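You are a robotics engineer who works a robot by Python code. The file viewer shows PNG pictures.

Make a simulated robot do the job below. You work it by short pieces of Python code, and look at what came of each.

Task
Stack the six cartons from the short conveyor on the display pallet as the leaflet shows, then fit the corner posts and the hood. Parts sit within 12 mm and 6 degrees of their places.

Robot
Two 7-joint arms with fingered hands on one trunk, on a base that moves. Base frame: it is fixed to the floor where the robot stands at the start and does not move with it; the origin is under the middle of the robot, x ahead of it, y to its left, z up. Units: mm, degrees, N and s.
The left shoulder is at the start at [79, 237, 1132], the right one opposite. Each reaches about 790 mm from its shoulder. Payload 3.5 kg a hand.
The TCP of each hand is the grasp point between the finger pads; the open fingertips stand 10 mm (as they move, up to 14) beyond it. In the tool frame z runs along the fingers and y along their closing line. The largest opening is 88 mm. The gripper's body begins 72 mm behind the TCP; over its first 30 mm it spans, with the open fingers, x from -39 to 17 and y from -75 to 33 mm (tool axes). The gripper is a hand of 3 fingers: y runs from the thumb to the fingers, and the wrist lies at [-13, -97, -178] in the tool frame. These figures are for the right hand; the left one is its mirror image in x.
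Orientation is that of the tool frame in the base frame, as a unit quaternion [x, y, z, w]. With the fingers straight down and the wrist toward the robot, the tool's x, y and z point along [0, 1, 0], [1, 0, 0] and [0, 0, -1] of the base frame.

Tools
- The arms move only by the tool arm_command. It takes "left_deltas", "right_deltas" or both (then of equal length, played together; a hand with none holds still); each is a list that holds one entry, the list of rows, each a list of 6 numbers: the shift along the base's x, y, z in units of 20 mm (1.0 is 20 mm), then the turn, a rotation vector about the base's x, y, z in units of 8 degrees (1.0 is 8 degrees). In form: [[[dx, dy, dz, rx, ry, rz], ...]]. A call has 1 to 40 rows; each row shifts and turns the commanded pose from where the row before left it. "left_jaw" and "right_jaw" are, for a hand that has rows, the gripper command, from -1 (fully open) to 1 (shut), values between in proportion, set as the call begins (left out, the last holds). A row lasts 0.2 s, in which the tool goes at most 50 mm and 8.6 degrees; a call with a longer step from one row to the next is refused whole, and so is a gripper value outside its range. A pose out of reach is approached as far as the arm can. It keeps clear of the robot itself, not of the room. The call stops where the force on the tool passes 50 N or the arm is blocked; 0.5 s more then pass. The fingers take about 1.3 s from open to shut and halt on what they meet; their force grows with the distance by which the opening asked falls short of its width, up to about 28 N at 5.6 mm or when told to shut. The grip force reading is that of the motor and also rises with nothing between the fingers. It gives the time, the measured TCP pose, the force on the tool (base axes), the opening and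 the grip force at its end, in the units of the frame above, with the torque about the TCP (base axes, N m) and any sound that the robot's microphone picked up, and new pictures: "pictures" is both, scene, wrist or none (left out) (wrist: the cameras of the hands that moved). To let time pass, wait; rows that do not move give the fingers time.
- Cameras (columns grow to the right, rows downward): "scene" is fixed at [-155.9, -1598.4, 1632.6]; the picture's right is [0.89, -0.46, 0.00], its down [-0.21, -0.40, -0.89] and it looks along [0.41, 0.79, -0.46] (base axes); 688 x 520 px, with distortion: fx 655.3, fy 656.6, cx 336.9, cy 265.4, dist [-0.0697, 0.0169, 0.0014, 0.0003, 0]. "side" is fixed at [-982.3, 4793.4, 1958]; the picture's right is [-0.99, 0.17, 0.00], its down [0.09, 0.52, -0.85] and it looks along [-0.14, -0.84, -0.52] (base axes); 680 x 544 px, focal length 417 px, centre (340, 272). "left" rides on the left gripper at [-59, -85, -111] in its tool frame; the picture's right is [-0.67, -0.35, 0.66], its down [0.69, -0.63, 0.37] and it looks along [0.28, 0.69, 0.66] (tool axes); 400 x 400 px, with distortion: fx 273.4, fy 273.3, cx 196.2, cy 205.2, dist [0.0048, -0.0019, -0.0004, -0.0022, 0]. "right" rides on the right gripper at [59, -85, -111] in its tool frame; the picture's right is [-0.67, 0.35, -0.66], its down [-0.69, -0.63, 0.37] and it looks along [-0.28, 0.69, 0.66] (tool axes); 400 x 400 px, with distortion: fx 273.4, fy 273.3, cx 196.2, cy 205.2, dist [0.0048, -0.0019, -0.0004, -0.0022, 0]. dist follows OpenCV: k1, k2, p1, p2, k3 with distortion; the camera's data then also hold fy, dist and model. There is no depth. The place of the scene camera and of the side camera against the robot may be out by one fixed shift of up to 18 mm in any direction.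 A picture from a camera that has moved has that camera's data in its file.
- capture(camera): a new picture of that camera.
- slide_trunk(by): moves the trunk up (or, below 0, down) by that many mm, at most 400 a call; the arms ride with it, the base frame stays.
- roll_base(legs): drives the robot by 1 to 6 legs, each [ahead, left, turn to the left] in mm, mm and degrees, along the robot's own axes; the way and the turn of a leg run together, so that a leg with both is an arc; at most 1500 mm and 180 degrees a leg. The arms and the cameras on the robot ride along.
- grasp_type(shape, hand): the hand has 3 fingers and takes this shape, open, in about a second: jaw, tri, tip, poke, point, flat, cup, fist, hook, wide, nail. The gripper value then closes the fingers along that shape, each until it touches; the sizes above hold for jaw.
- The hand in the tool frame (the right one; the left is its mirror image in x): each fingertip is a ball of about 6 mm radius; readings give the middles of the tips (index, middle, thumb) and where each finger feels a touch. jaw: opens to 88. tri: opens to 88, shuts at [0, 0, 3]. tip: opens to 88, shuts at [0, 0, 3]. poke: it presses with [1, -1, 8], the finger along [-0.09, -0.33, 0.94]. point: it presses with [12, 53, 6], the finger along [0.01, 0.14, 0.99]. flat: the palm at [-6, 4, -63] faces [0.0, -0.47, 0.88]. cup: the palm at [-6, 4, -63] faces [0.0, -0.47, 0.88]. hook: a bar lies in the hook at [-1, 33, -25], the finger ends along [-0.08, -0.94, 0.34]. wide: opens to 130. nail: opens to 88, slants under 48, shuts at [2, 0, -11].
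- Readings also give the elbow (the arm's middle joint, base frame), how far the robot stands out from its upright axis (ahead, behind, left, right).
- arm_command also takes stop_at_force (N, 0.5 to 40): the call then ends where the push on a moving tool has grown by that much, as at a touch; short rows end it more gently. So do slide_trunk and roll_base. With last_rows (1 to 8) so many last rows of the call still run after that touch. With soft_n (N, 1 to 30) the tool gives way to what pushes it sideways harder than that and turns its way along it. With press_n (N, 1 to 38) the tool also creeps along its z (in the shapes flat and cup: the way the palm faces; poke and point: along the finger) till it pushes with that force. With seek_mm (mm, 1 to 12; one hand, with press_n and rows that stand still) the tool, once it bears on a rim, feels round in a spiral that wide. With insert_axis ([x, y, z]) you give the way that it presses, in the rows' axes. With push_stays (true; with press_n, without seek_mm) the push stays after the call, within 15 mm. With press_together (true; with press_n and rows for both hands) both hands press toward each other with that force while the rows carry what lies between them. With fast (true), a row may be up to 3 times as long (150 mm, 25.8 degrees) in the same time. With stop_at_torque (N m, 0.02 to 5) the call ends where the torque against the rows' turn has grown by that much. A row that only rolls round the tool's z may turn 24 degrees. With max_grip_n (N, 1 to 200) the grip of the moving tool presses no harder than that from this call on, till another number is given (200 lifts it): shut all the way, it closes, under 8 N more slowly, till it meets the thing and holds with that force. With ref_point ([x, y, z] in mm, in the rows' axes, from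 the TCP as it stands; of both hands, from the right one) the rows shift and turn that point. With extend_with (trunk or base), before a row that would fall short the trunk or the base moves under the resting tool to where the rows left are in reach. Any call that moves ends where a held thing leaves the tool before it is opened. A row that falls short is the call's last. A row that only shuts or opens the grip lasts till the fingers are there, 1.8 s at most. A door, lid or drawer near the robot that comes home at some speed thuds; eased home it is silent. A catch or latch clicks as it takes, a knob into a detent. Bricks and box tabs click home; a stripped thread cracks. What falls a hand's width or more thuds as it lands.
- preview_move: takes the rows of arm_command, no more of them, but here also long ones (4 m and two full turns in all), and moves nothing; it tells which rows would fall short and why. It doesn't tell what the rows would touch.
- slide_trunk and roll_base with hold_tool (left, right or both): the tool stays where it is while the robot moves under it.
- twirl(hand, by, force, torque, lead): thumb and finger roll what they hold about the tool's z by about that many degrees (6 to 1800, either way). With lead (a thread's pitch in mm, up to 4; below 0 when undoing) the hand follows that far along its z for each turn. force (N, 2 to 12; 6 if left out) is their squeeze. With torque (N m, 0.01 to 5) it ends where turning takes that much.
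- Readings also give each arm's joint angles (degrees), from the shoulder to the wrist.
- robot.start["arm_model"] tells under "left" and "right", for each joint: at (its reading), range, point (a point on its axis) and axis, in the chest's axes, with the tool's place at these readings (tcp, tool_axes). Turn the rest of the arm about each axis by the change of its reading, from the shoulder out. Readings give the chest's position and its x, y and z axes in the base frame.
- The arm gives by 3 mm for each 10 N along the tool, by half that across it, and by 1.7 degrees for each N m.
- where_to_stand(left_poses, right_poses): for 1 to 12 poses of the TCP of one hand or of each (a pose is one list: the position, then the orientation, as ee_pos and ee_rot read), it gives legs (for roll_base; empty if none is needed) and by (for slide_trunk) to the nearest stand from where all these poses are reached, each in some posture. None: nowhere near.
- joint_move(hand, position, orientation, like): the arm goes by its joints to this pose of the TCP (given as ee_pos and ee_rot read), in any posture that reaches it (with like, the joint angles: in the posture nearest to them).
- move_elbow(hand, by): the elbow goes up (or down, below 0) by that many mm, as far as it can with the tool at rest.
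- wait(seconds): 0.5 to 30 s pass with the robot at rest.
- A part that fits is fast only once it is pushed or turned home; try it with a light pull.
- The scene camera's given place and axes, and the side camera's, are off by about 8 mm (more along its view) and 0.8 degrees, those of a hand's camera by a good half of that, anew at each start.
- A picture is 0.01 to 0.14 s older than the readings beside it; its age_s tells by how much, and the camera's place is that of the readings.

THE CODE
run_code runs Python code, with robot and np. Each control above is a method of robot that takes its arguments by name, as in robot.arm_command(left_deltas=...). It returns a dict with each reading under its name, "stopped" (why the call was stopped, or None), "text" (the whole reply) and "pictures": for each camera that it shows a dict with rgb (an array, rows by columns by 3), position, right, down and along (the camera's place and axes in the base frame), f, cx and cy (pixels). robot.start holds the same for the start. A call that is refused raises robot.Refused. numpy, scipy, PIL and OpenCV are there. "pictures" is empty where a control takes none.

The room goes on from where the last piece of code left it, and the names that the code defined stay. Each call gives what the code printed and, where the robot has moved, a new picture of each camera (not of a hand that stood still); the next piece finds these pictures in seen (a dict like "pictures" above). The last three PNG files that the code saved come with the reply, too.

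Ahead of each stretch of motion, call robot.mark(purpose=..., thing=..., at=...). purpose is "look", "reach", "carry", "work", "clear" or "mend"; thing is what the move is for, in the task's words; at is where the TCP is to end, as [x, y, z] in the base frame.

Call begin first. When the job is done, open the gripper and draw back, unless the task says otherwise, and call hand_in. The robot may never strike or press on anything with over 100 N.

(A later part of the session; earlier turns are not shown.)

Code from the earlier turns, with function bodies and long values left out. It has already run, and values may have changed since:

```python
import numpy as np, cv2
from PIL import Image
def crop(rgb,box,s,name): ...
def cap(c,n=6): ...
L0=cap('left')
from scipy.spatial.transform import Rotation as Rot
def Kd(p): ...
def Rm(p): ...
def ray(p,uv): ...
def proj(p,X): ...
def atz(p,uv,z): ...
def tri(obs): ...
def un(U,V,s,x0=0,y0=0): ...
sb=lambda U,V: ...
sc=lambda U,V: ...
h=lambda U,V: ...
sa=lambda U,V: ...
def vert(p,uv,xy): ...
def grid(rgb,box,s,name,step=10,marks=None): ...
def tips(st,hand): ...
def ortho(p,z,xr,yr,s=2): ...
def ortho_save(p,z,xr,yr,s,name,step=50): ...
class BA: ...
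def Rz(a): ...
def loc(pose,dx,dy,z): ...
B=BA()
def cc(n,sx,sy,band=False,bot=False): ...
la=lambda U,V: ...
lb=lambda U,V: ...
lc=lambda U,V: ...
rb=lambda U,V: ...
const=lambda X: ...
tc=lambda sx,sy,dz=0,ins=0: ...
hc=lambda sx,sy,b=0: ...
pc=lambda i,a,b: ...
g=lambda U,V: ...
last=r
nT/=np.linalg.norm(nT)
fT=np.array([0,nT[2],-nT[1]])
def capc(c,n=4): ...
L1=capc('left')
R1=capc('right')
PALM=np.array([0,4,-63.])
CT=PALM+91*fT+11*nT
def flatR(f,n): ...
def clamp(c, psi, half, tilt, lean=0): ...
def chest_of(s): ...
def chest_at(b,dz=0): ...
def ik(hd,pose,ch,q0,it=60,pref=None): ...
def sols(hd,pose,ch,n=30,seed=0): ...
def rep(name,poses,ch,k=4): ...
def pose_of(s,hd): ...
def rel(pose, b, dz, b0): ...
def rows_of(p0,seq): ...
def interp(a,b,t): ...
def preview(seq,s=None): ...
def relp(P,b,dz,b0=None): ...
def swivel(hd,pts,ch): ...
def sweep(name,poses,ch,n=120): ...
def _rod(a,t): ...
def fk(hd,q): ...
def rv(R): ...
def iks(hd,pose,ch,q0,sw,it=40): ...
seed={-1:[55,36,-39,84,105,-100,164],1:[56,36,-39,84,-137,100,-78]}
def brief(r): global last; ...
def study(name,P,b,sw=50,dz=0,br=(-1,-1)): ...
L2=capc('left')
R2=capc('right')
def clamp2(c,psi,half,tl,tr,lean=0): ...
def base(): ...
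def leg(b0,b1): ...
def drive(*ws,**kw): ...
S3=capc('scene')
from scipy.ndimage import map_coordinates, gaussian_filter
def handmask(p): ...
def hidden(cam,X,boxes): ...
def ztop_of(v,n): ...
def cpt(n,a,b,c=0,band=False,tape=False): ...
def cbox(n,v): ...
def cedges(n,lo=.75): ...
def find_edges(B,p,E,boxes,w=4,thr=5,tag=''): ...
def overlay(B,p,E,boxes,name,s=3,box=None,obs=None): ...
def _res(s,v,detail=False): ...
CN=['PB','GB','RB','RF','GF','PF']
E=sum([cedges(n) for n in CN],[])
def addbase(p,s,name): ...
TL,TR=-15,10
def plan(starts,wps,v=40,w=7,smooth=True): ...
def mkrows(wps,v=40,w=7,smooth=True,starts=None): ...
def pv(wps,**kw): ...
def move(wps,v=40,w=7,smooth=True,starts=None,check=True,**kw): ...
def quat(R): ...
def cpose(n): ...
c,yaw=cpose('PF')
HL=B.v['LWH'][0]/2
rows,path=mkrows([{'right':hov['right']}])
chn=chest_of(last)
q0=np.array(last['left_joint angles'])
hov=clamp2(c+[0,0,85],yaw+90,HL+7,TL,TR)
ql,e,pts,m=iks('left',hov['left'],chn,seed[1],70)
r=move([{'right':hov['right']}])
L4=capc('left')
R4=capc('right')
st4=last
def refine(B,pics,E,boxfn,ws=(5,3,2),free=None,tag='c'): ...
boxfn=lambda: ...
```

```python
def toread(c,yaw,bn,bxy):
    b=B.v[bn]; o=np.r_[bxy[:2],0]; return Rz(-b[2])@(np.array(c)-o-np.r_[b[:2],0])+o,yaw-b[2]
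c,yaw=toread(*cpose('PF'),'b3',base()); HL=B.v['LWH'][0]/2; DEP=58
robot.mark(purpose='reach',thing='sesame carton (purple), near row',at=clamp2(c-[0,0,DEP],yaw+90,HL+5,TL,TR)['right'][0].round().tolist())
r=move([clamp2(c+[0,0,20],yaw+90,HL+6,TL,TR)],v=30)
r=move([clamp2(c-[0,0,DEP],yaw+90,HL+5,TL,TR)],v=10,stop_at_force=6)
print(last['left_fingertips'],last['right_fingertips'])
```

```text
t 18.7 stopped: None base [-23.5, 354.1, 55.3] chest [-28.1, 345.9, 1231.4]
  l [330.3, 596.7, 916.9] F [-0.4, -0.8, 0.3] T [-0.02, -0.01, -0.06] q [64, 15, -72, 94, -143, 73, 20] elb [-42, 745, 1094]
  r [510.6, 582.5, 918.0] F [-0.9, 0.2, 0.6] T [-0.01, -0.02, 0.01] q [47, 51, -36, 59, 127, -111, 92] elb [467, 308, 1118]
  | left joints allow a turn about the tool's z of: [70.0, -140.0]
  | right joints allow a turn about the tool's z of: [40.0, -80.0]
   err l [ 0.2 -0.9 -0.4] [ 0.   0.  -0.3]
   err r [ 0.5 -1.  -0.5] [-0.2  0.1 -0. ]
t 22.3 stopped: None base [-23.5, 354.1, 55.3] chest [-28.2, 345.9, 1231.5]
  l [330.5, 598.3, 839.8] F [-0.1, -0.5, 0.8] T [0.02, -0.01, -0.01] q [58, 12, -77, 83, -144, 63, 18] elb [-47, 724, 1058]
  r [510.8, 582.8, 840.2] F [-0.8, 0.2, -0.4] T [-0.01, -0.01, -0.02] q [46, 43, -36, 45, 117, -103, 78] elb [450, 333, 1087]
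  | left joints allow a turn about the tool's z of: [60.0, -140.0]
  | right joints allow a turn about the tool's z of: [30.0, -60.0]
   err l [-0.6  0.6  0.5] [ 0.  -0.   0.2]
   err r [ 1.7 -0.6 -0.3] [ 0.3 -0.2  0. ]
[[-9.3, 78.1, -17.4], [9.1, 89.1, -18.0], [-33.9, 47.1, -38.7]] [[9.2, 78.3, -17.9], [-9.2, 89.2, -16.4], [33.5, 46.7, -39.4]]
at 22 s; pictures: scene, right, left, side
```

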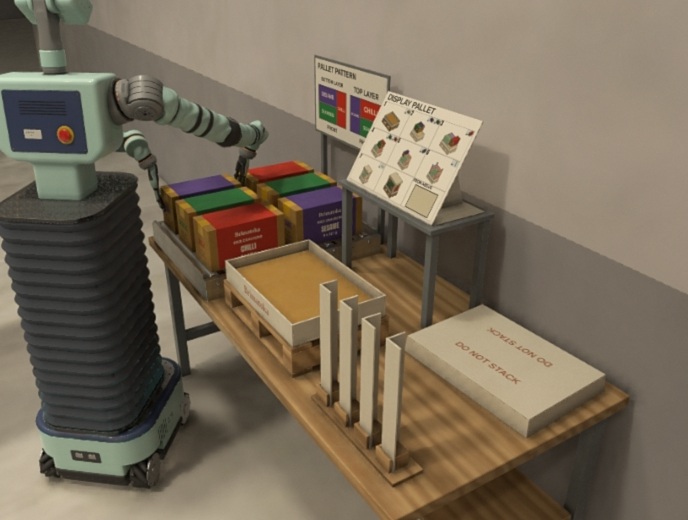

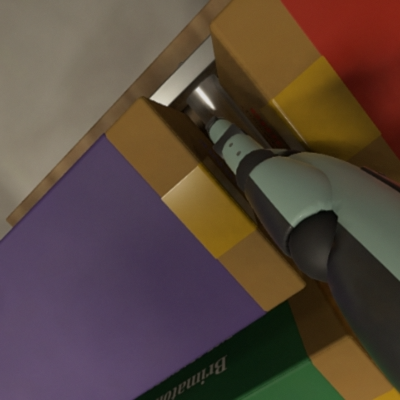

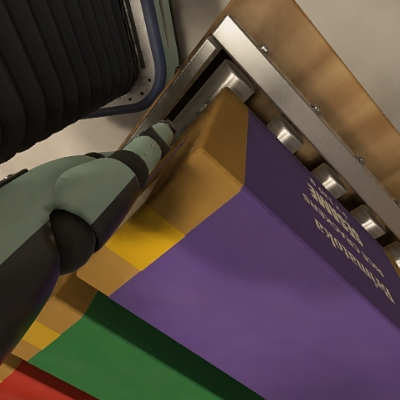

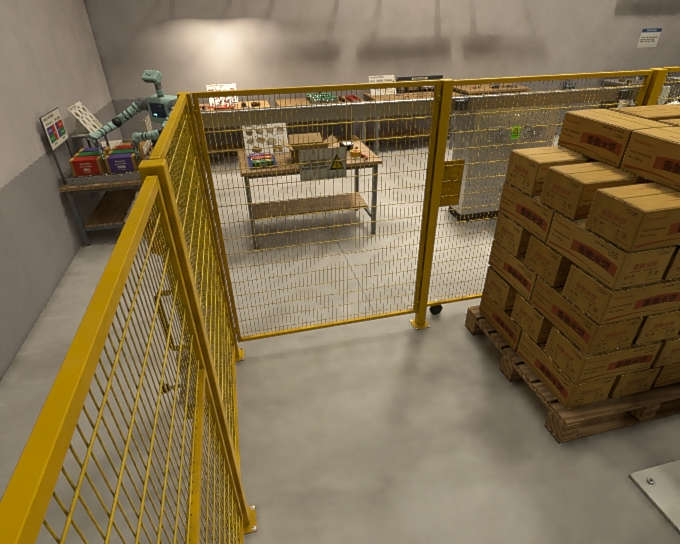

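```python
def mid(s=None):
    s=s or last; o=[]
    for hd in ('left','right'): p,R=pose_of(s,hd); o.append(p+R@CT)
    return (o[0]+o[1])/2,np.linalg.norm(o[0]-o[1])
def flatc(s,hd):
    t=np.array(s[hd+'_fingertips'])-PALM; return np.c_[t[:,0],t@fT,t@nT].round(1).tolist()
def together(rows,F,ref=None,**kw):
    ref=mid()[0] if ref is None else np.array(ref)
    r=robot.arm_command(left_deltas=[rows],right_deltas=[rows],press_n=F,press_together=True,ref_point=(ref-np.array(last['right_ee_pos'])).tolist(),**kw)
    brief(r); print('  mid',mid()[0].round(1),round(mid()[1],1),flatc(r,'left'),flatc(r,'right')); return r
print(mid())
robot.mark(purpose='reach',thing='sesame carton (purple), near row',at=last['right_ee_pos'])
r=together([[0]*6]*6,20); print(r['text'])
```

```text
(array([421.01565688, 587.88489301, 776.83288023]), np.float64(271.5905860124295))
t 24.0 stopped: None base [-23.5, 354.1, 55.3] chest [-28.1, 346.4, 1231.4]
  l [346.2, 597.7, 838.3] F [-15.7, 0.1, 0.9] T [0.02, 0.31, 0.22] q [60, 9, -76, 78, -142, 63, 17] elb [-31, 716, 1066]
  r [495.6, 584.8, 840.4] F [15.7, 1.0, -1.0] T [-0.04, -0.33, -0.36] q [43, 45, -36, 54, 116, -101, 83] elb [451, 315, 1082]
  | left_touch: [[-9.7, 77.9, -18.3], [8.5, 87.1, -12.5], [-26.5, 24.1, -47.4]]
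  | right_touch: [[10.1, 79.9, -18.6], [-8.5, 89.9, -14.5], [30.9, 39.3, -42.0]]
  | left joints allow a turn about the tool's z of: [70.0, -120.0]
  | right joints allow a turn about the tool's z of: [40.0, -70.0]
  mid [421.4 587.9 776.9] 243.0 [[-9.5, 86.8, -0.7], [8.2, 96.8, -0.5], [-33.9, 49.7, -1.6]] [[10.2, 88.7, 0.0], [-8.9, 98.0, -1.3], [33.5, 49.8, -1.6]]
time_s: 24.0
left_ee_pos: [346.2, 597.7, 838.3]
left_ee_rot: [0.676, -0.527, 0.422, -0.296]
left_ft_force: [-15.7, 0.1, 0.9]
left_mean force: [-9.71, 0.93, 0.9]
left_ft_torque: [0.02, 0.31, 0.22]
left_opening: 80.7
left_grip_force: 0.0
left_shape: flat
left_fingertips: [[-9.5, 80.9, -22.7], [8.2, 89.6, -17.9], [-33.9, 48.6, -41.0]]
left_touch: [[-9.7, 77.9, -18.3], [8.5, 87.1, -12.5], [-26.5, 24.1, -47.4]]
left_joint angles: [59.5, 8.8, -76.5, 78.2, -141.7, 63.1, 16.8]
left_elbow: [-31.1, 716.4, 1065.9]
right_ee_pos: [495.6, 584.8, 840.4]
right_ee_rot: [0.555, 0.657, -0.316, -0.4]
right_ft_force: [15.7, 1.0, -1.0]
right_mean force: [9.01, 0.52, -0.29]
right_ft_torque: [-0.04, -0.33, -0.36]
right_opening: 80.3
right_grip_force: 0.1
right_shape: flat
right_fingertips: [[10.2, 82.2, -21.2], [-8.9, 91.1, -18.0], [33.5, 48.7, -40.9]]
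right_touch: [[10.1, 79.9, -18.6], [-8.5, 89.9, -14.5], [30.9, 39.3, -42.0]]
right_joint angles: [42.9, 44.8, -36.2, 53.7, 116.3, -101.1, 83.2]
right_elbow: [451.2, 314.6, 1081.6]
left joints allow a turn about the tool's z of: [70.0, -120.0]
right joints allow a turn about the tool's z of: [40.0, -70.0]
trunk travel left (down, up): [-306.0, 148.0]
robot x, y, heading: [-23.5, 354.1, 55.3]
stands out: [577.0, 252.0, 302.0, 488.0]
chest position: [-28.1, 346.4, 1231.4]
chest axes: [[0.5677, 0.8208, -0.0628], [-0.8224, 0.5689, 0.0012], [0.0367, 0.051, 0.998]]
at 24 s; pictures: scene, right, left, side
```

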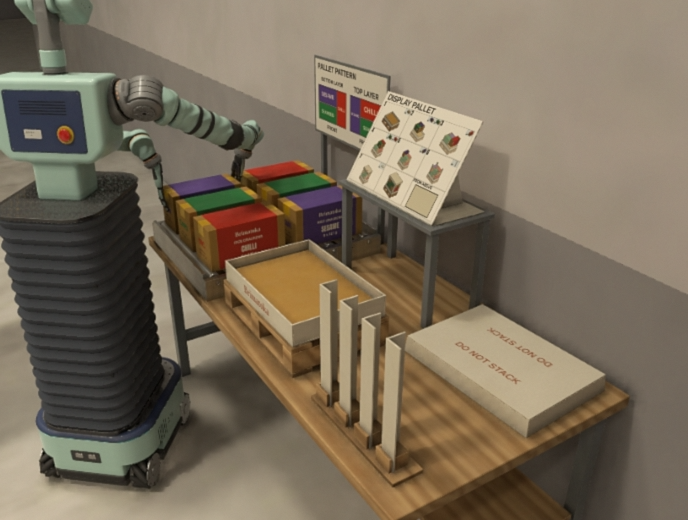

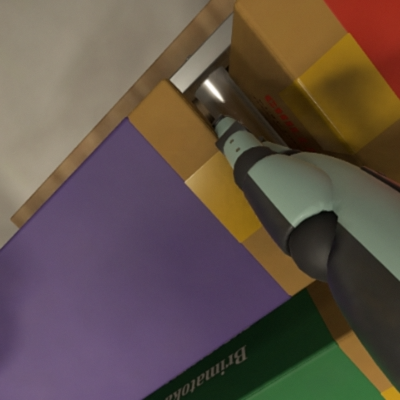

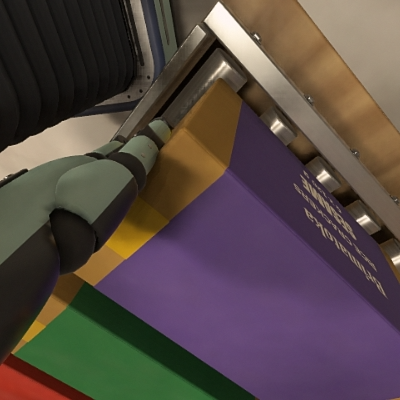

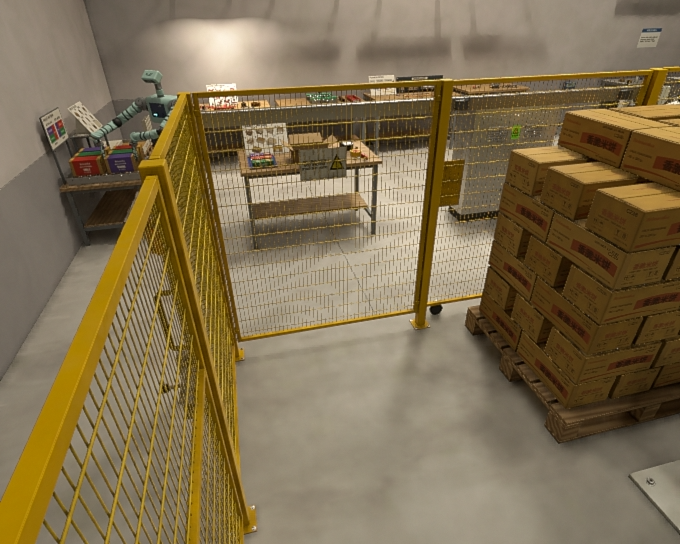

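```python
robot.mark(purpose='carry',thing='sesame carton (purple), bottom layer back left',at=[560,-100,900])
r=together([[0]*6]*2+[[0,0,.15,0,0,0],[0,0,.35,0,0,0],[0,0,.5,0,0,0]],24)
```

```text
t 25.5 stopped: None base [-23.5, 354.1, 55.3] chest [-26.6, 347.3, 1232.3]
  l [346.7, 596.8, 855.8] F [-26.6, -1.1, -5.1] T [0.06, 0.24, 0.34] q [61, 10, -76, 81, -142, 65, 18] elb [-31, 722, 1074]
  r [494.4, 584.8, 861.0] F [26.5, -0.2, -3.9] T [-0.01, -0.38, -0.81] q [43, 48, -36, 59, 118, -102, 88] elb [457, 306, 1089]
  | left_touch: [[-11.0, 79.2, -17.6], [9.3, 87.8, -13.7], [-27.0, 25.2, -47.7]]
  | right_touch: [[9.7, 79.9, -19.2], [-8.9, 87.7, -13.9], [30.9, 41.9, -39.3]]
  | left joints allow a turn about the tool's z of: [70.0, -120.0]
  | right joints allow a turn about the tool's z of: [40.0, -80.0]
  mid [421.1 587.  796. ] 241.6 [[-10.3, 88.5, 0.4], [8.2, 96.8, -0.5], [-32.4, 49.7, -0.8]] [[10.2, 88.7, 0.0], [-8.6, 97.1, -0.7], [31.0, 49.9, -2.1]]
at 26 s; pictures: scene, right, left, side
```

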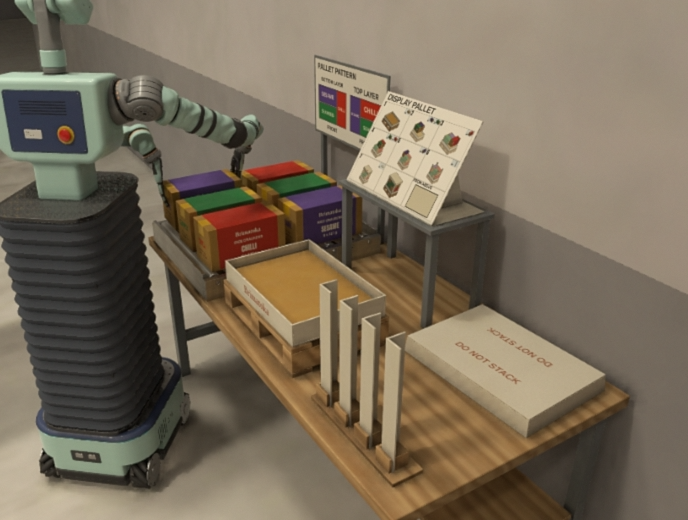

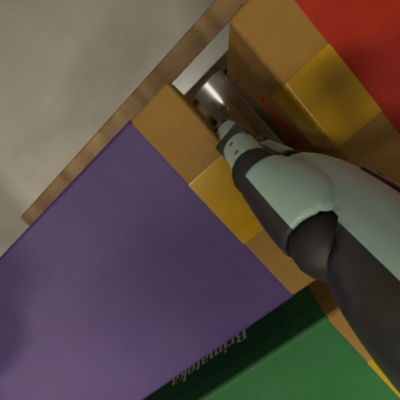

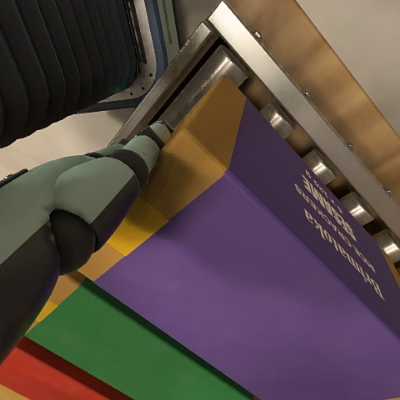

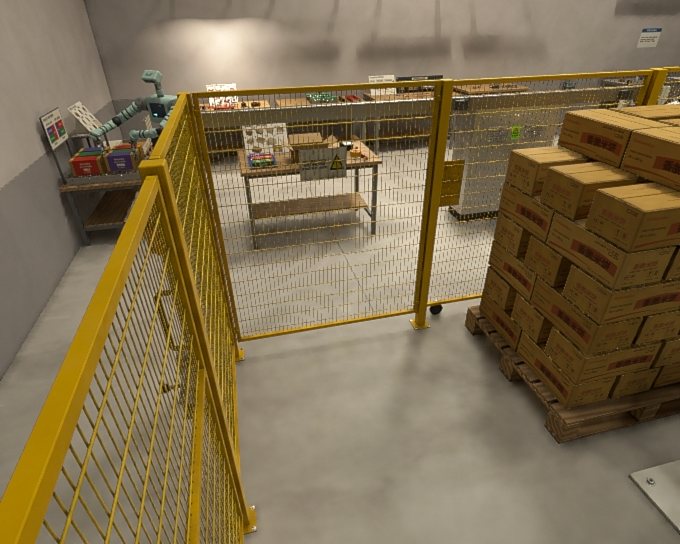

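```python
def crows(wps,v=35,w=6,smooth=True):
    # wps: cumulative (dx,dy,dz, rotvec deg) of the carried point
    I={'m':(np.zeros(3),np.eye(3))}
    W=[{'m':(np.array(q[:3],float),Rot.from_rotvec(np.radians(q[3:] if len(q)==6 else [0,0,q[3]])).as_matrix())} for q in wps]
    path=plan(I,W,v,w,smooth); return rows_of(I['m'],[q['m'] for q in path])
def carry(wps,F=24,ref=None,v=35,w=6,pre=0,post=0,**kw):
    rows=crows(wps,v,w); ref=mid()[0] if ref is None else np.array(ref)
    t=robot.preview_move(left_deltas=[rows],right_deltas=[rows],ref_point=(ref-np.array(last['right_ee_pos'])).tolist())['text']
    if 'every row is in reach' not in t: raise RuntimeError(t)
    return together([[0]*6]*pre+rows+[[0]*6]*post,F,ref,**kw)
study('place',clamp2([559.7,-31.6,823],4.5,121,TL,TR),(10,120,-8),65,br=(1,-1))
study('place',clamp2([559.7,-31.6,823],4.5,121,TL,TR),(15,80,-8),65,br=(1,-1))
r=carry([[0,0,155,0]])
```

```text
place
    l [67, 15, -54, 37, -117, 89, -77] m34  elb [359, 310, 1117] wr [593, 157, 1052]
    r [54, 35, -45, 56, 108, -85, 117] m53  elb [241, -267, 1096] wr [521, -221, 1051]
place
    l [62, 23, -52, 49, -119, 91, -75] m45  elb [361, 318, 1105] wr [593, 157, 1052]
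    r [54, 34, -47, 61, 105, -83, 123] m49  elb [248, -299, 1091] wr [521, -221, 1051]
t 27.2 stopped: None base [-23.5, 354.1, 55.3] chest [-26.2, 347.6, 1232.3]
  l [344.7, 596.0, 1012.4] F [-24.5, -0.4, -4.6] T [-0.05, 0.3, 0.33] q [77, 16, -68, 96, -135, 81, 23] elb [-15, 763, 1161]
  r [496.4, 585.0, 1014.3] F [24.4, 0.2, -4.5] T [0.04, -0.42, -0.72] q [52, 62, -38, 75, 138, -115, 107] elb [491, 280, 1169]
  | left_touch: [[-9.3, 78.2, -17.2], [10.1, 86.2, -13.6], [-26.3, 25.9, -46.4]]
  | right_touch: [[10.0, 79.3, -17.6], [-9.3, 87.1, -12.7], [31.6, 41.3, -38.4]]
  | left joints allow a turn about the tool's z of: [80.0, -130.0]
  | right joints allow a turn about the tool's z of: [40.0, -110.0]
  mid [421.1 586.8 951. ] 245.9 [[-10.3, 88.5, 0.4], [8.1, 97.1, 1.0], [-32.6, 50.5, 0.6]] [[10.2, 87.9, 1.2], [-7.2, 96.8, 1.3], [32.6, 48.9, -0.4]]
at 27 s; pictures: scene, right, left, side
```

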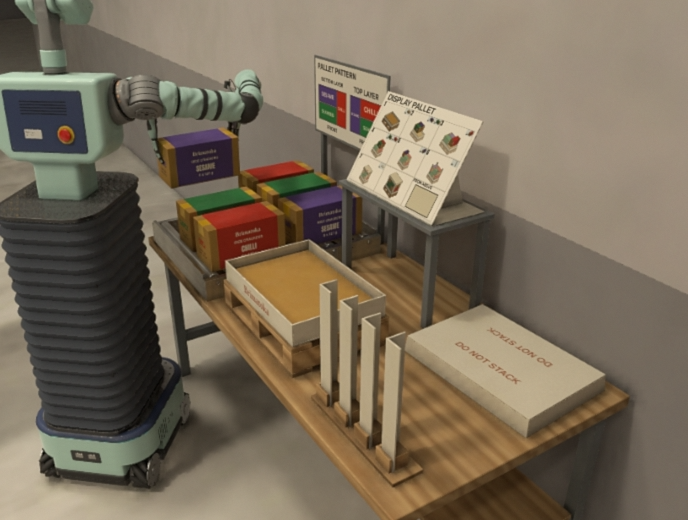

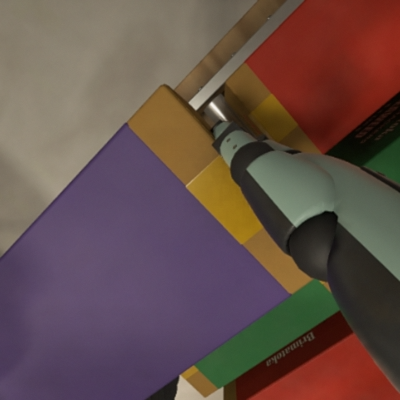

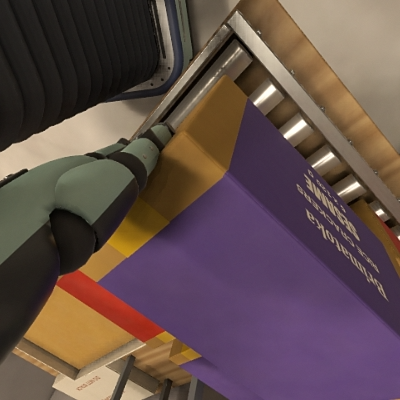

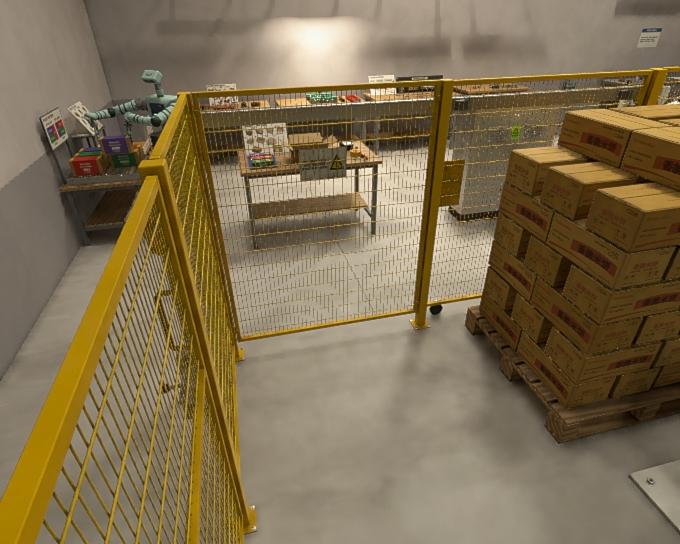

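```python
L5=capc('left',2);R5=capc('right',2);st5=last
r=drive((-22,232,24),(10,110,-8)); print(mid())
```

```text
t 42.0 stopped: None base [9.1, 107.1, -8.3] chest [-0.8, 108.9, 1230.5]
  l [387.6, -116.1, 1010.9] F [-12.3, 19.9, -5.1] T [0.52, 0.19, -0.02] q [77, 16, -68, 96, -134, 81, 22] elb [374, 277, 1164]
  r [443.7, -254.7, 1014.6] F [12.0, -19.1, -4.3] T [-0.48, -0.22, -0.5] q [52, 62, -39, 75, 138, -115, 107] elb [170, -385, 1168]
  | left_touch: [[-9.1, 78.8, -16.4], [8.7, 86.7, -12.8], [-25.1, 25.3, -47.4]]
  | right_touch: [[9.6, 78.5, -17.6], [-9.0, 87.1, -13.0], [26.4, 42.4, -38.7]]
(array([ 412.82449047, -187.11364921,  950.75377064]), np.float64(244.19454292436782))
at 42 s; pictures: scene, right, left, side
```

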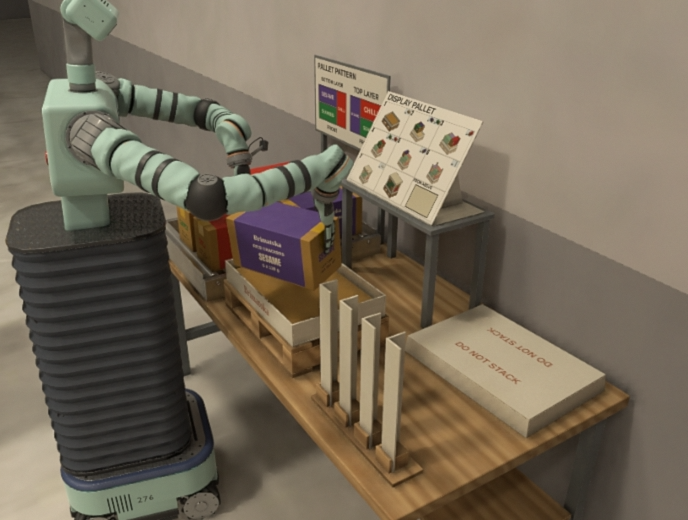

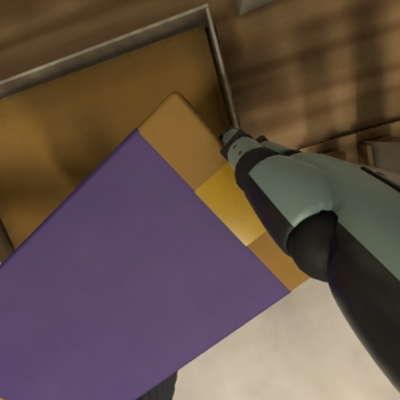

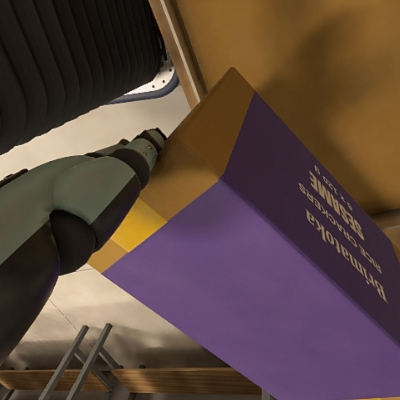

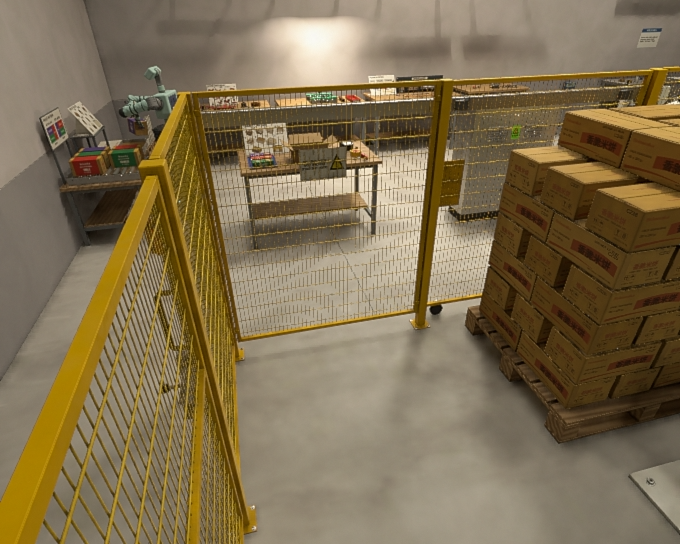

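```python
L6=capc('left');R6=capc('right');S6=capc('scene');st6=last
def R6d(p): return Rz(p[3])@Rot.from_rotvec(np.radians([p[4],p[5],0])).as_matrix()
_cpt=cpt
def cpt(n,a,b,c=0,band=False,tape=False):
    def f(v):
        p=v[n]; d=np.array([a*(v['LWH'][0]/2-(v['band'][0] if band else 0)),b*(v['tape'][0]/2 if tape else v['LWH'][1]/2),-c*v['LWH'][2]])
        if len(p)==3: return loc(p,d[0],d[1],ztop_of(v,n)+d[2])
        return p[:3]+R6d(p)@d
    return f
def cbox(n,v):
    p=v[n]
    if len(p)==3: return (np.r_[p[:2],ztop_of(v,n)-v['LWH'][2]/2],Rz(p[2]),v['LWH']/2)
    return (p[:3]+R6d(p)@[0,0,-v['LWH'][2]/2],R6d(p),v['LWH']/2)
def bedges(n):
    return [(cpt(n,-1,s,1,band=1),cpt(n,1,s,1,band=1),8) for s in (-1,1)]+[(cpt(n,s,-1,1),cpt(n,s,1,1),5) for s in (-1,1)]
def sub(B):
    b=BA(); b.v=dict(B.v); b.nc={}; return b
def fitheld(pics,init,ws=(14,8,4,2),show=True,bottom=True,others=lambda:[]):
    b=sub(B); b.par('h',init,[20,20,20,8,8,8]); Eh=cedges('h',.9)+(bedges('h') if bottom else [])
    Eh=[(f,g,2*k) for f,g,k in Eh]
    ps=[dict(p,base=None) for p in pics]
    refine(b,ps,Eh,lambda:[cbox('h',b.v)]+others(),ws,free=['h'])
    if show: Image.fromarray(np.hstack([overlay(b,p,Eh,[cbox('h',b.v)],None,2) for p in ps if p['cam']!='scene'])).save(show if isinstance(show,str) else 'a.png')
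    print('held',b.v['h'].round(1),b.sd['h'].round(1)); return b.v['h']
def handyaw(s):
    a=[pose_of(s,hd) for hd in ('left','right')]; d=(a[1][0]+a[1][1]@CT)-(a[0][0]+a[0][1]@CT); return np.degrees(np.arctan2(d[1],d[0]))
for s_,pics,nm in ((st5,[L5,R5],'a.png'),(st6,[L6,R6],'b.png')):
    m=mid(s_)[0]; hp=fitheld(pics,np.r_[m+[0,0,DEP],handyaw(s_),0,0],show=nm)
    print(' rel',(Rz(-hp[3])@(hp[:3]-m)).round(1),hp[3]-handyaw(s_),flatc(s_,'left'),flatc(s_,'right'))
```

```text
cost 489.4 112
cost 285.6 115
cost 151.0 119
cost 69.2 103
held [ 421.6  587.1 1007.2    3.8    2.2    1.1] [0.1 0.1 0.2 0.1 0.1 0.1]
 rel [ 0.5  0.2 56.1] -1.7534167724215952 [[-10.3, 88.5, 0.4], [8.1, 97.1, 1.0], [-32.6, 50.5, 0.6]] [[10.2, 87.9, 1.2], [-7.2, 96.8, 1.3], [32.6, 48.9, -0.4]]
cost 728.0 108
cost 247.6 123
cost 142.9 127
cost 75.1 118
held [ 409.5 -191.3 1003.6  -59.2    6.6   -0.1] [0.1 0.1 0.2 0.1 0.1 0.1]
 rel [ 1.9 -5.  52.9] -1.0658242890372946 [[-10.3, 88.5, 0.4], [8.1, 97.1, 1.0], [-28.4, 50.9, -0.9]] [[10.2, 87.9, 1.2], [-8.4, 97.0, 0.3], [26.7, 51.1, -1.6]]
at 42 s; pictures: a.png, b.png
```

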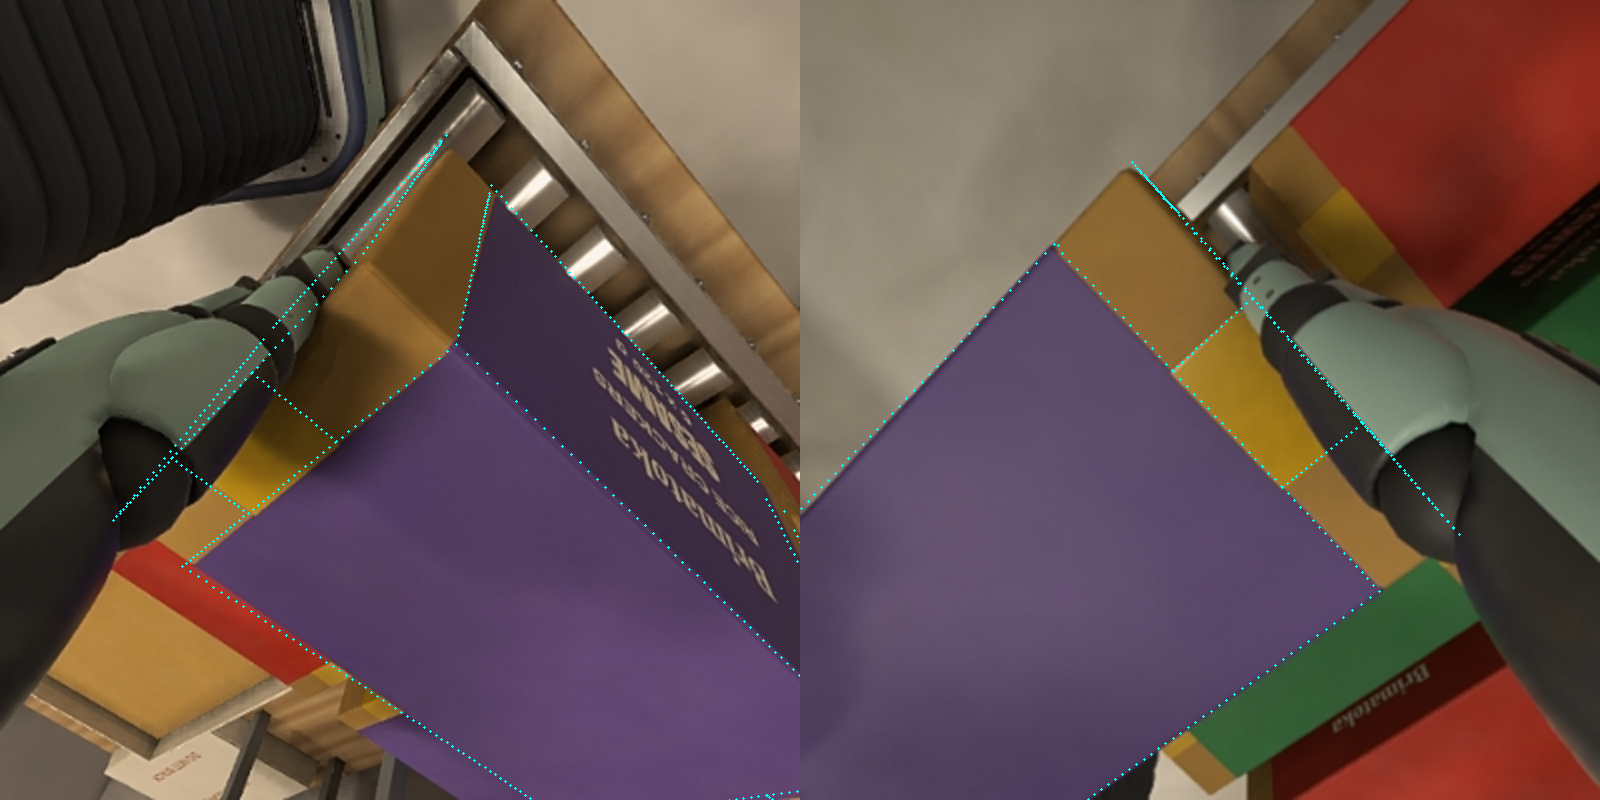

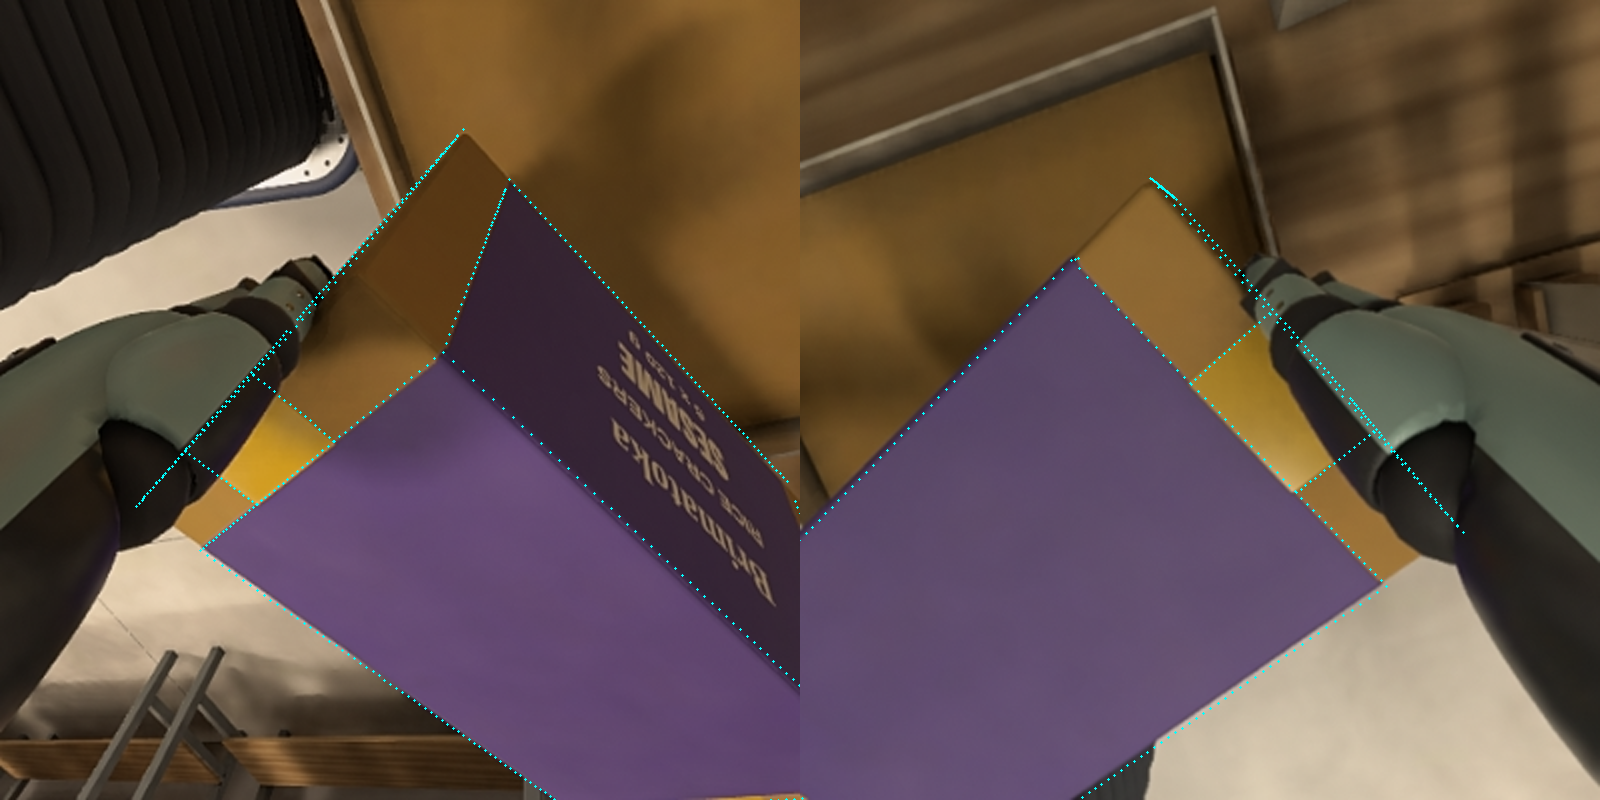

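```python
B.par('tw',4,1); B.par('pad',[12,741.6],[4,5])
def tpt(sx,sy,kind):
    def f(v):
        ins={'o':0,'i':v['tw'][0],'p':v['pad'][0],'b':0}[kind]; z={'p':v['pad'][1],'b':v['trayD'][2]-40}.get(kind,v['trayD'][2])
        return loc(v['tray'],sx*(v['trayD'][0]/2-ins),sy*(v['trayD'][1]/2-ins),z)
    return f
def tedges(kinds='oip'):
    o=[]
    for k in kinds:
        for s in (-1,1): o+=[(tpt(s,-1,k),tpt(s,1,k),24),(tpt(-1,s,k),tpt(1,s,k),18)]
    return o
def twalls(v):
    o=[];D=v['trayD'];t=v['tw'][0];R=Rz(v['tray'][2])
    for s in (-1,1):
        o+=[(loc(v['tray'],s*(D[0]-t)/2,0,D[2]-32),R,[t/2+.7,D[1]/2,32.7]),(loc(v['tray'],0,s*(D[1]-t)/2,D[2]-32),R,[D[0]/2,t/2+.7,32.7])]
    return o
hb=(hp[:3]+R6d(hp)@[0,0,-69.5],R6d(hp),B.v['LWH']/2)
overlay(B,R6,tedges(),twalls(B.v)+[hb],'a.png',5,(0,0,260,200))
overlay(B,L6,tedges(),twalls(B.v)+[hb],'b.png',5,(130,0,400,240))
grid(R6['rgb'],(150,0,260,140),8,'c.png')
```

```text
at 42 s; pictures: a.png, b.png, c.png
```

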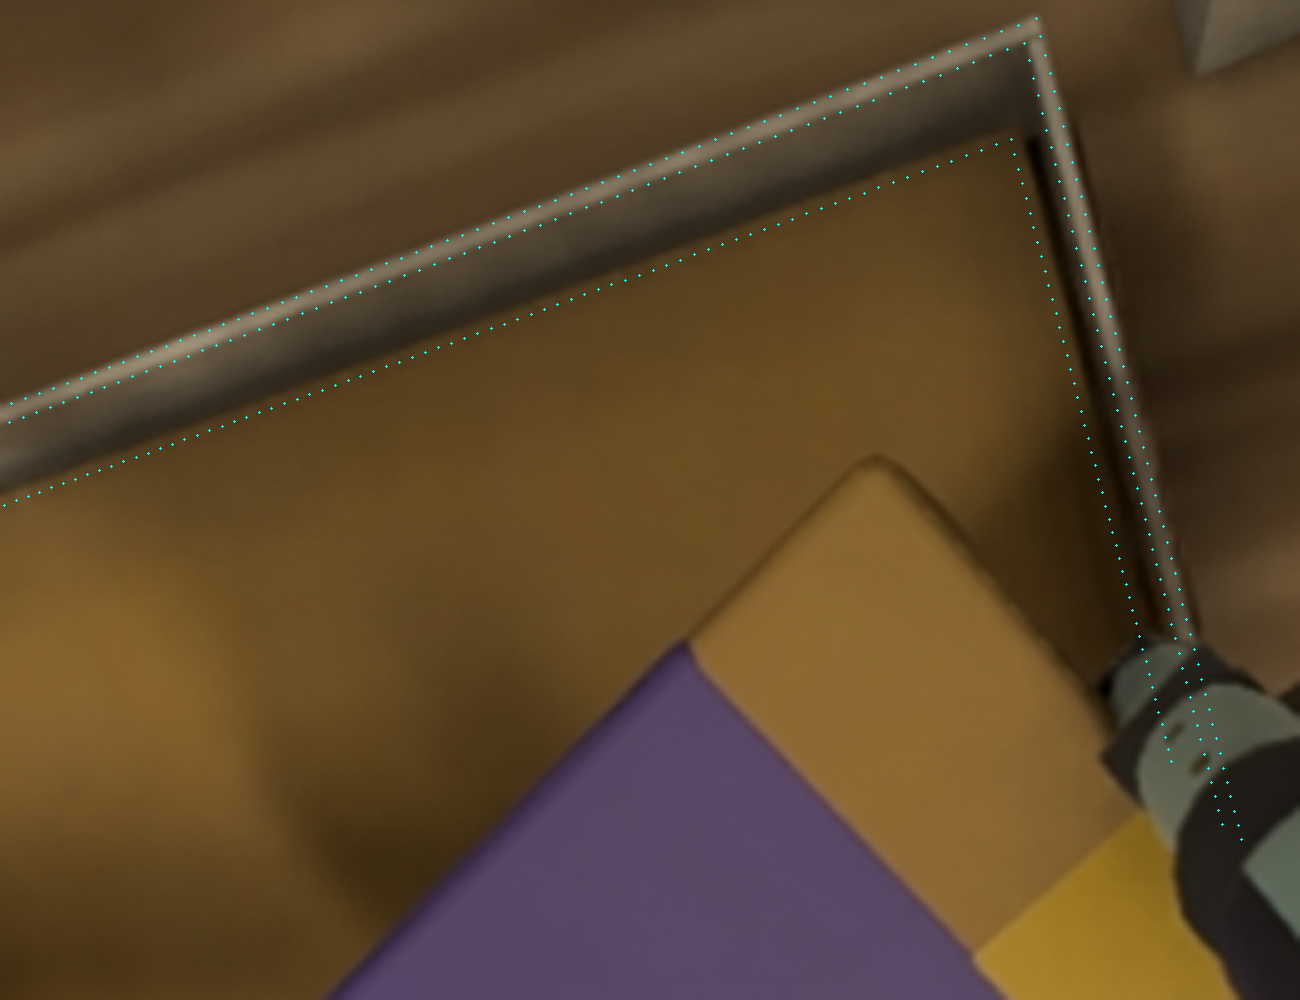

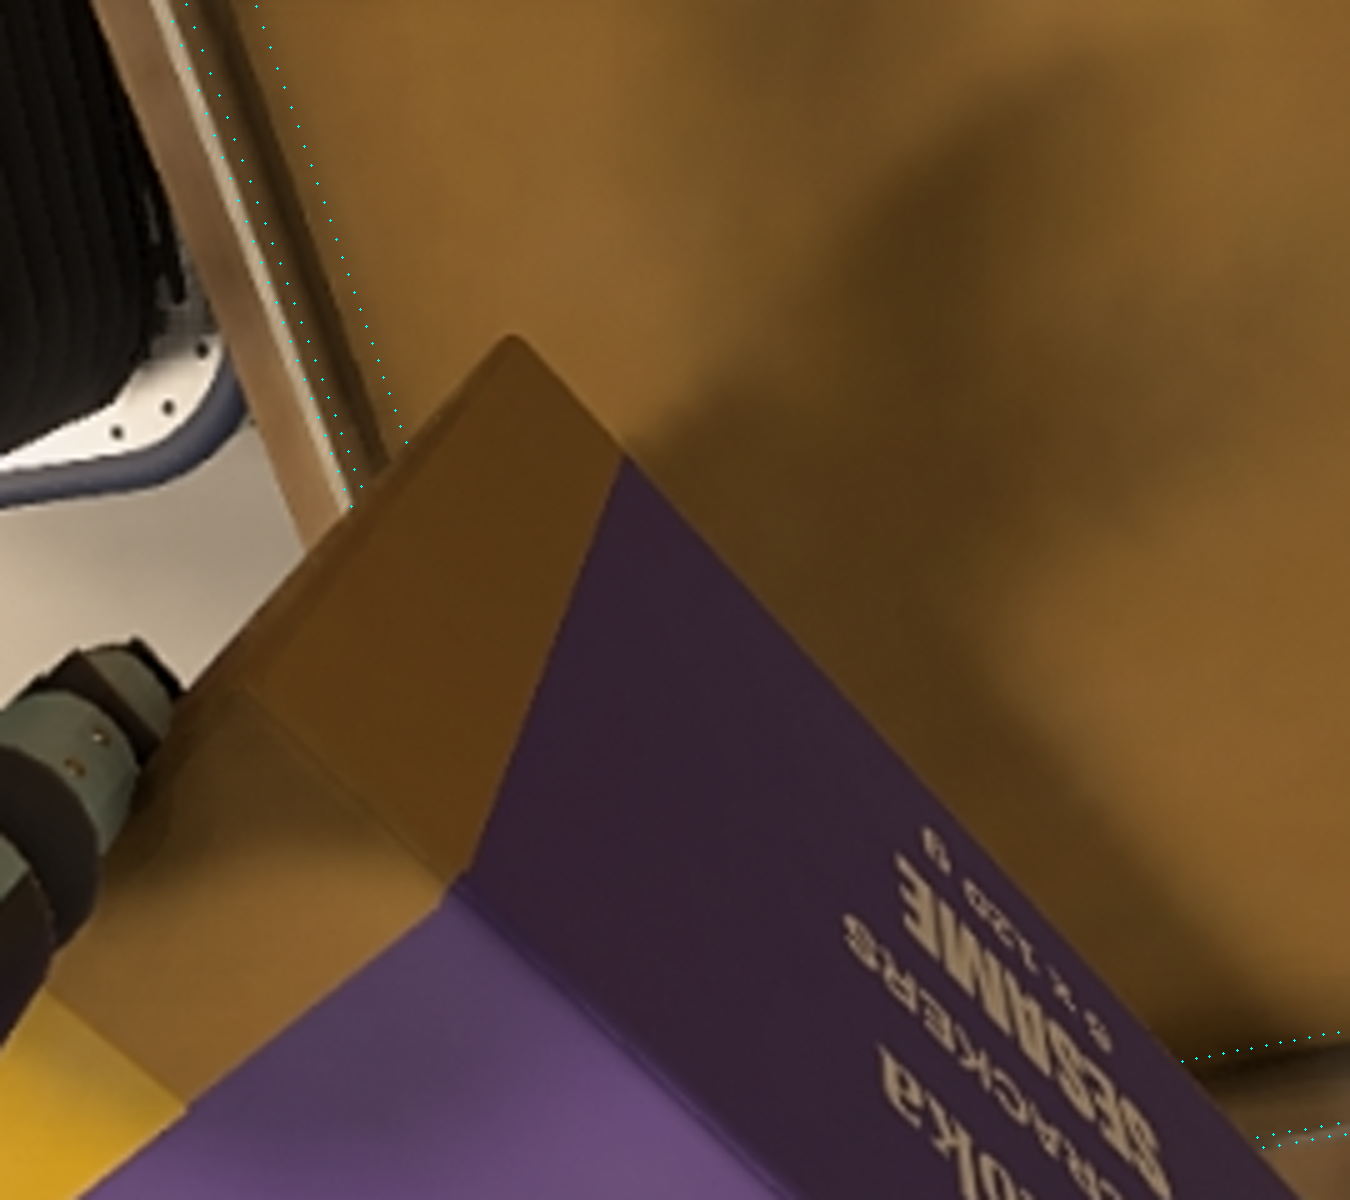

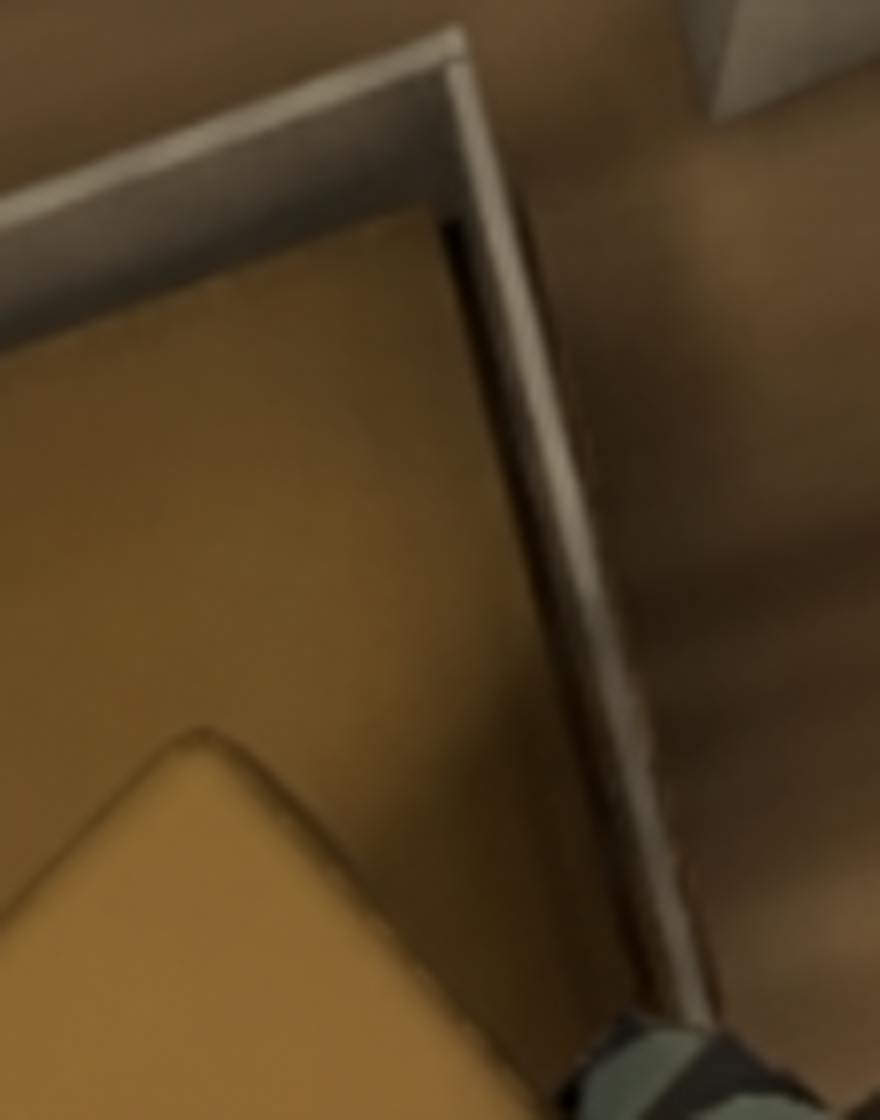

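```python
def find_edges(B,p,E,boxes,w=4,thr=5,tag=''):
    cam=B.cam(p); img=p.get('_f')
    if img is None: img=p['_f']=gaussian_filter(p['rgb'].astype(float),(.5,.5,0))
    m=handmask(p); Hh,Ww=m.shape; out=[]; boxes=list(boxes)+list(p.get('boxes',[]))
    for e in E:
        f,g,k=e[:3]; mode=e[3] if len(e)>3 else 'grad'
        a,b=f(B.v),g(B.v); ts=(np.arange(k)+.5)/k*.88+.06; X=a+np.outer(ts,b-a)
        cz=(X-cam['position'])@Rm(cam).T
        ok=(cz[:,2]>20)&(np.hypot(cz[:,0],cz[:,1])<1.15*cz[:,2])&~hidden(cam,X,boxes)
        if not ok.any(): continue
        uv=proj(cam,X); tg=proj(cam,X+(b-a)*.01)-uv; ln=np.linalg.norm(tg,axis=1); got=[]
        for i in np.where(ok)[0]:
            u=uv[i]
            if ln[i]<.05 or not(w+2<u[0]<Ww-w-3 and w+2<u[1]<Hh-w-3) or m[int(u[1]),int(u[0])]: continue
            t=tg[i]/ln[i]; n=np.array([-t[1],t[0]]); hl=min(2.,ln[i]*100/k/3)
            d=2 if mode!='ridge' else int(round(4*max(1.5,4.*p['f']/cz[i,2]*.9)))
            ss=np.arange(-w*4-d,w*4+d+.1)/4
            P=u+ss[:,None,None]*n+np.linspace(-hl,hl,5)[None,:,None]*t
            prof=np.stack([map_coordinates(img[...,c],[P[...,1],P[...,0]],order=1,mode='nearest').mean(1) for c in range(3)],1)
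            if mode=='grad': gr=np.linalg.norm(prof[4:]-prof[:-4],axis=1)
            elif mode=='chroma': y=prof[:,0]-prof[:,2]; gr=np.abs(y[4:]-y[:-4])
            else: y=prof[:,1:].mean(1); gr=y[d:-d]-(y[:-2*d]+y[2*d:])/2
            s2=ss[d:-d]; j=np.argmax(gr*np.exp(-(s2/(1.3*w))**2))
            while 0<j<len(gr)-1 and max(gr[j-1],gr[j+1])>gr[j]: j+=1 if gr[j+1]>gr[j-1] else -1
            if gr[j]<thr or j<1 or j>len(gr)-2: continue
            sl=slice(max(j-3,0),j+4); ww=np.clip(gr[sl]-.6*gr[j],0,None); got.append(u+n*(s2[sl]@ww/ww.sum()))
        if got: out.append(('l',p,(f,g),np.array(got),.7 if p['cam']!='scene' else .8,tag))
    return out
_ov=overlay
def overlay(B,p,E,boxes,name,s=3,box=None,obs=None): return _ov(B,p,[e[:3] for e in E],list(boxes)+list(p.get('boxes',[])),name,s,box,obs)
def tpt(sx,sy,kind):
    def f(v):
        ins={'o':0,'i':v['tw'][0],'m':v['tw'][0]/2,'p':v['pad'][0]}[kind]; z=v['pad'][1] if kind=='p' else v['trayD'][2]
        return loc(v['tray'],sx*(v['trayD'][0]/2-ins),sy*(v['trayD'][1]/2-ins),z)
    return f
ET=[e+('ridge',) for e in tedges('m')]+[e+('chroma',) for e in tedges('p')]
B.par('tw',4,.01); B.par('pad',[10,741.6],[4,5])
addbase(R6,st6,'b6');addbase(L6,st6,'b6')
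hb2=(hb[0],hb[1],hb[2]+5); R6['boxes']=[hb2];L6['boxes']=[hb2]
S3['boxes']=[(loc(B.v['p%d'%i],22,-22,780),Rz(4.5),[26,26,166]) for i in range(4)]
B.obs=[o for o in B.obs if o[5] not in ('tray','trayfront')]
refine(B,[R6,L6,L1,L2,R1,R2,S3],ET,lambda:twalls(B.v),ws=(4,2,1.5),tag='t')
B.show(['c_scene','c_left','c_right','LWH','ztop','b3','b6','tray','trayD','pad','PF'])
ov=lambda p,s,box:overlay(B,p,ET,twalls(B.v),None,s,box)
Image.fromarray(np.vstack([np.hstack([ov(R6,4,(100,0,260,140)),ov(L6,4,(130,0,290,140))]),np.hstack([ov(R2,4,(0,20,160,160)),ov(L1,4,(240,160,400,300))])])).save('a.png')
overlay(B,S3,ET,twalls(B.v),'b.png',7,(220,235,395,350))
```

```text
cost 197.9 1646
cost 198.4 1648
cost 198.3 1650
c_scene [ -7.8 -12.    2.2   0.    0.2   0.2] +- [2.  1.7 3.3 0.1 0.1 0.1]
c_left [ 2.3 -2.1  1.1  0.3 -0.3 -0.1] +- [0.5 0.5 0.4 0.  0.  0. ]
c_right [ 1.9 -3.9  6.   0.3 -0.4 -0.3] +- [0.5 0.5 0.4 0.1 0.1 0. ]
LWH [259.2 127.6 138.9] +- [0.3 0.2 1.4]
ztop [834.9] +- [0.3]
b3 [ 0.4  2.1 -0. ] +- [0.5 1.  0.1]
b6 [-0.5  0.3 -0. ] +- [0.5 0.8 0.1]
tray [ 497.4 -103.     4.5] +- [0.4 0.3 0.1]
trayD [286.5 415.5 772.8] +- [0.5 0.7 0.5]
pad [  9.4 742.3] +- [0.3 0.5]
PF [421.2 589.6   4.4] +- [0.4 0.6 0.1]
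at 42 s; pictures: a.png, b.png
```

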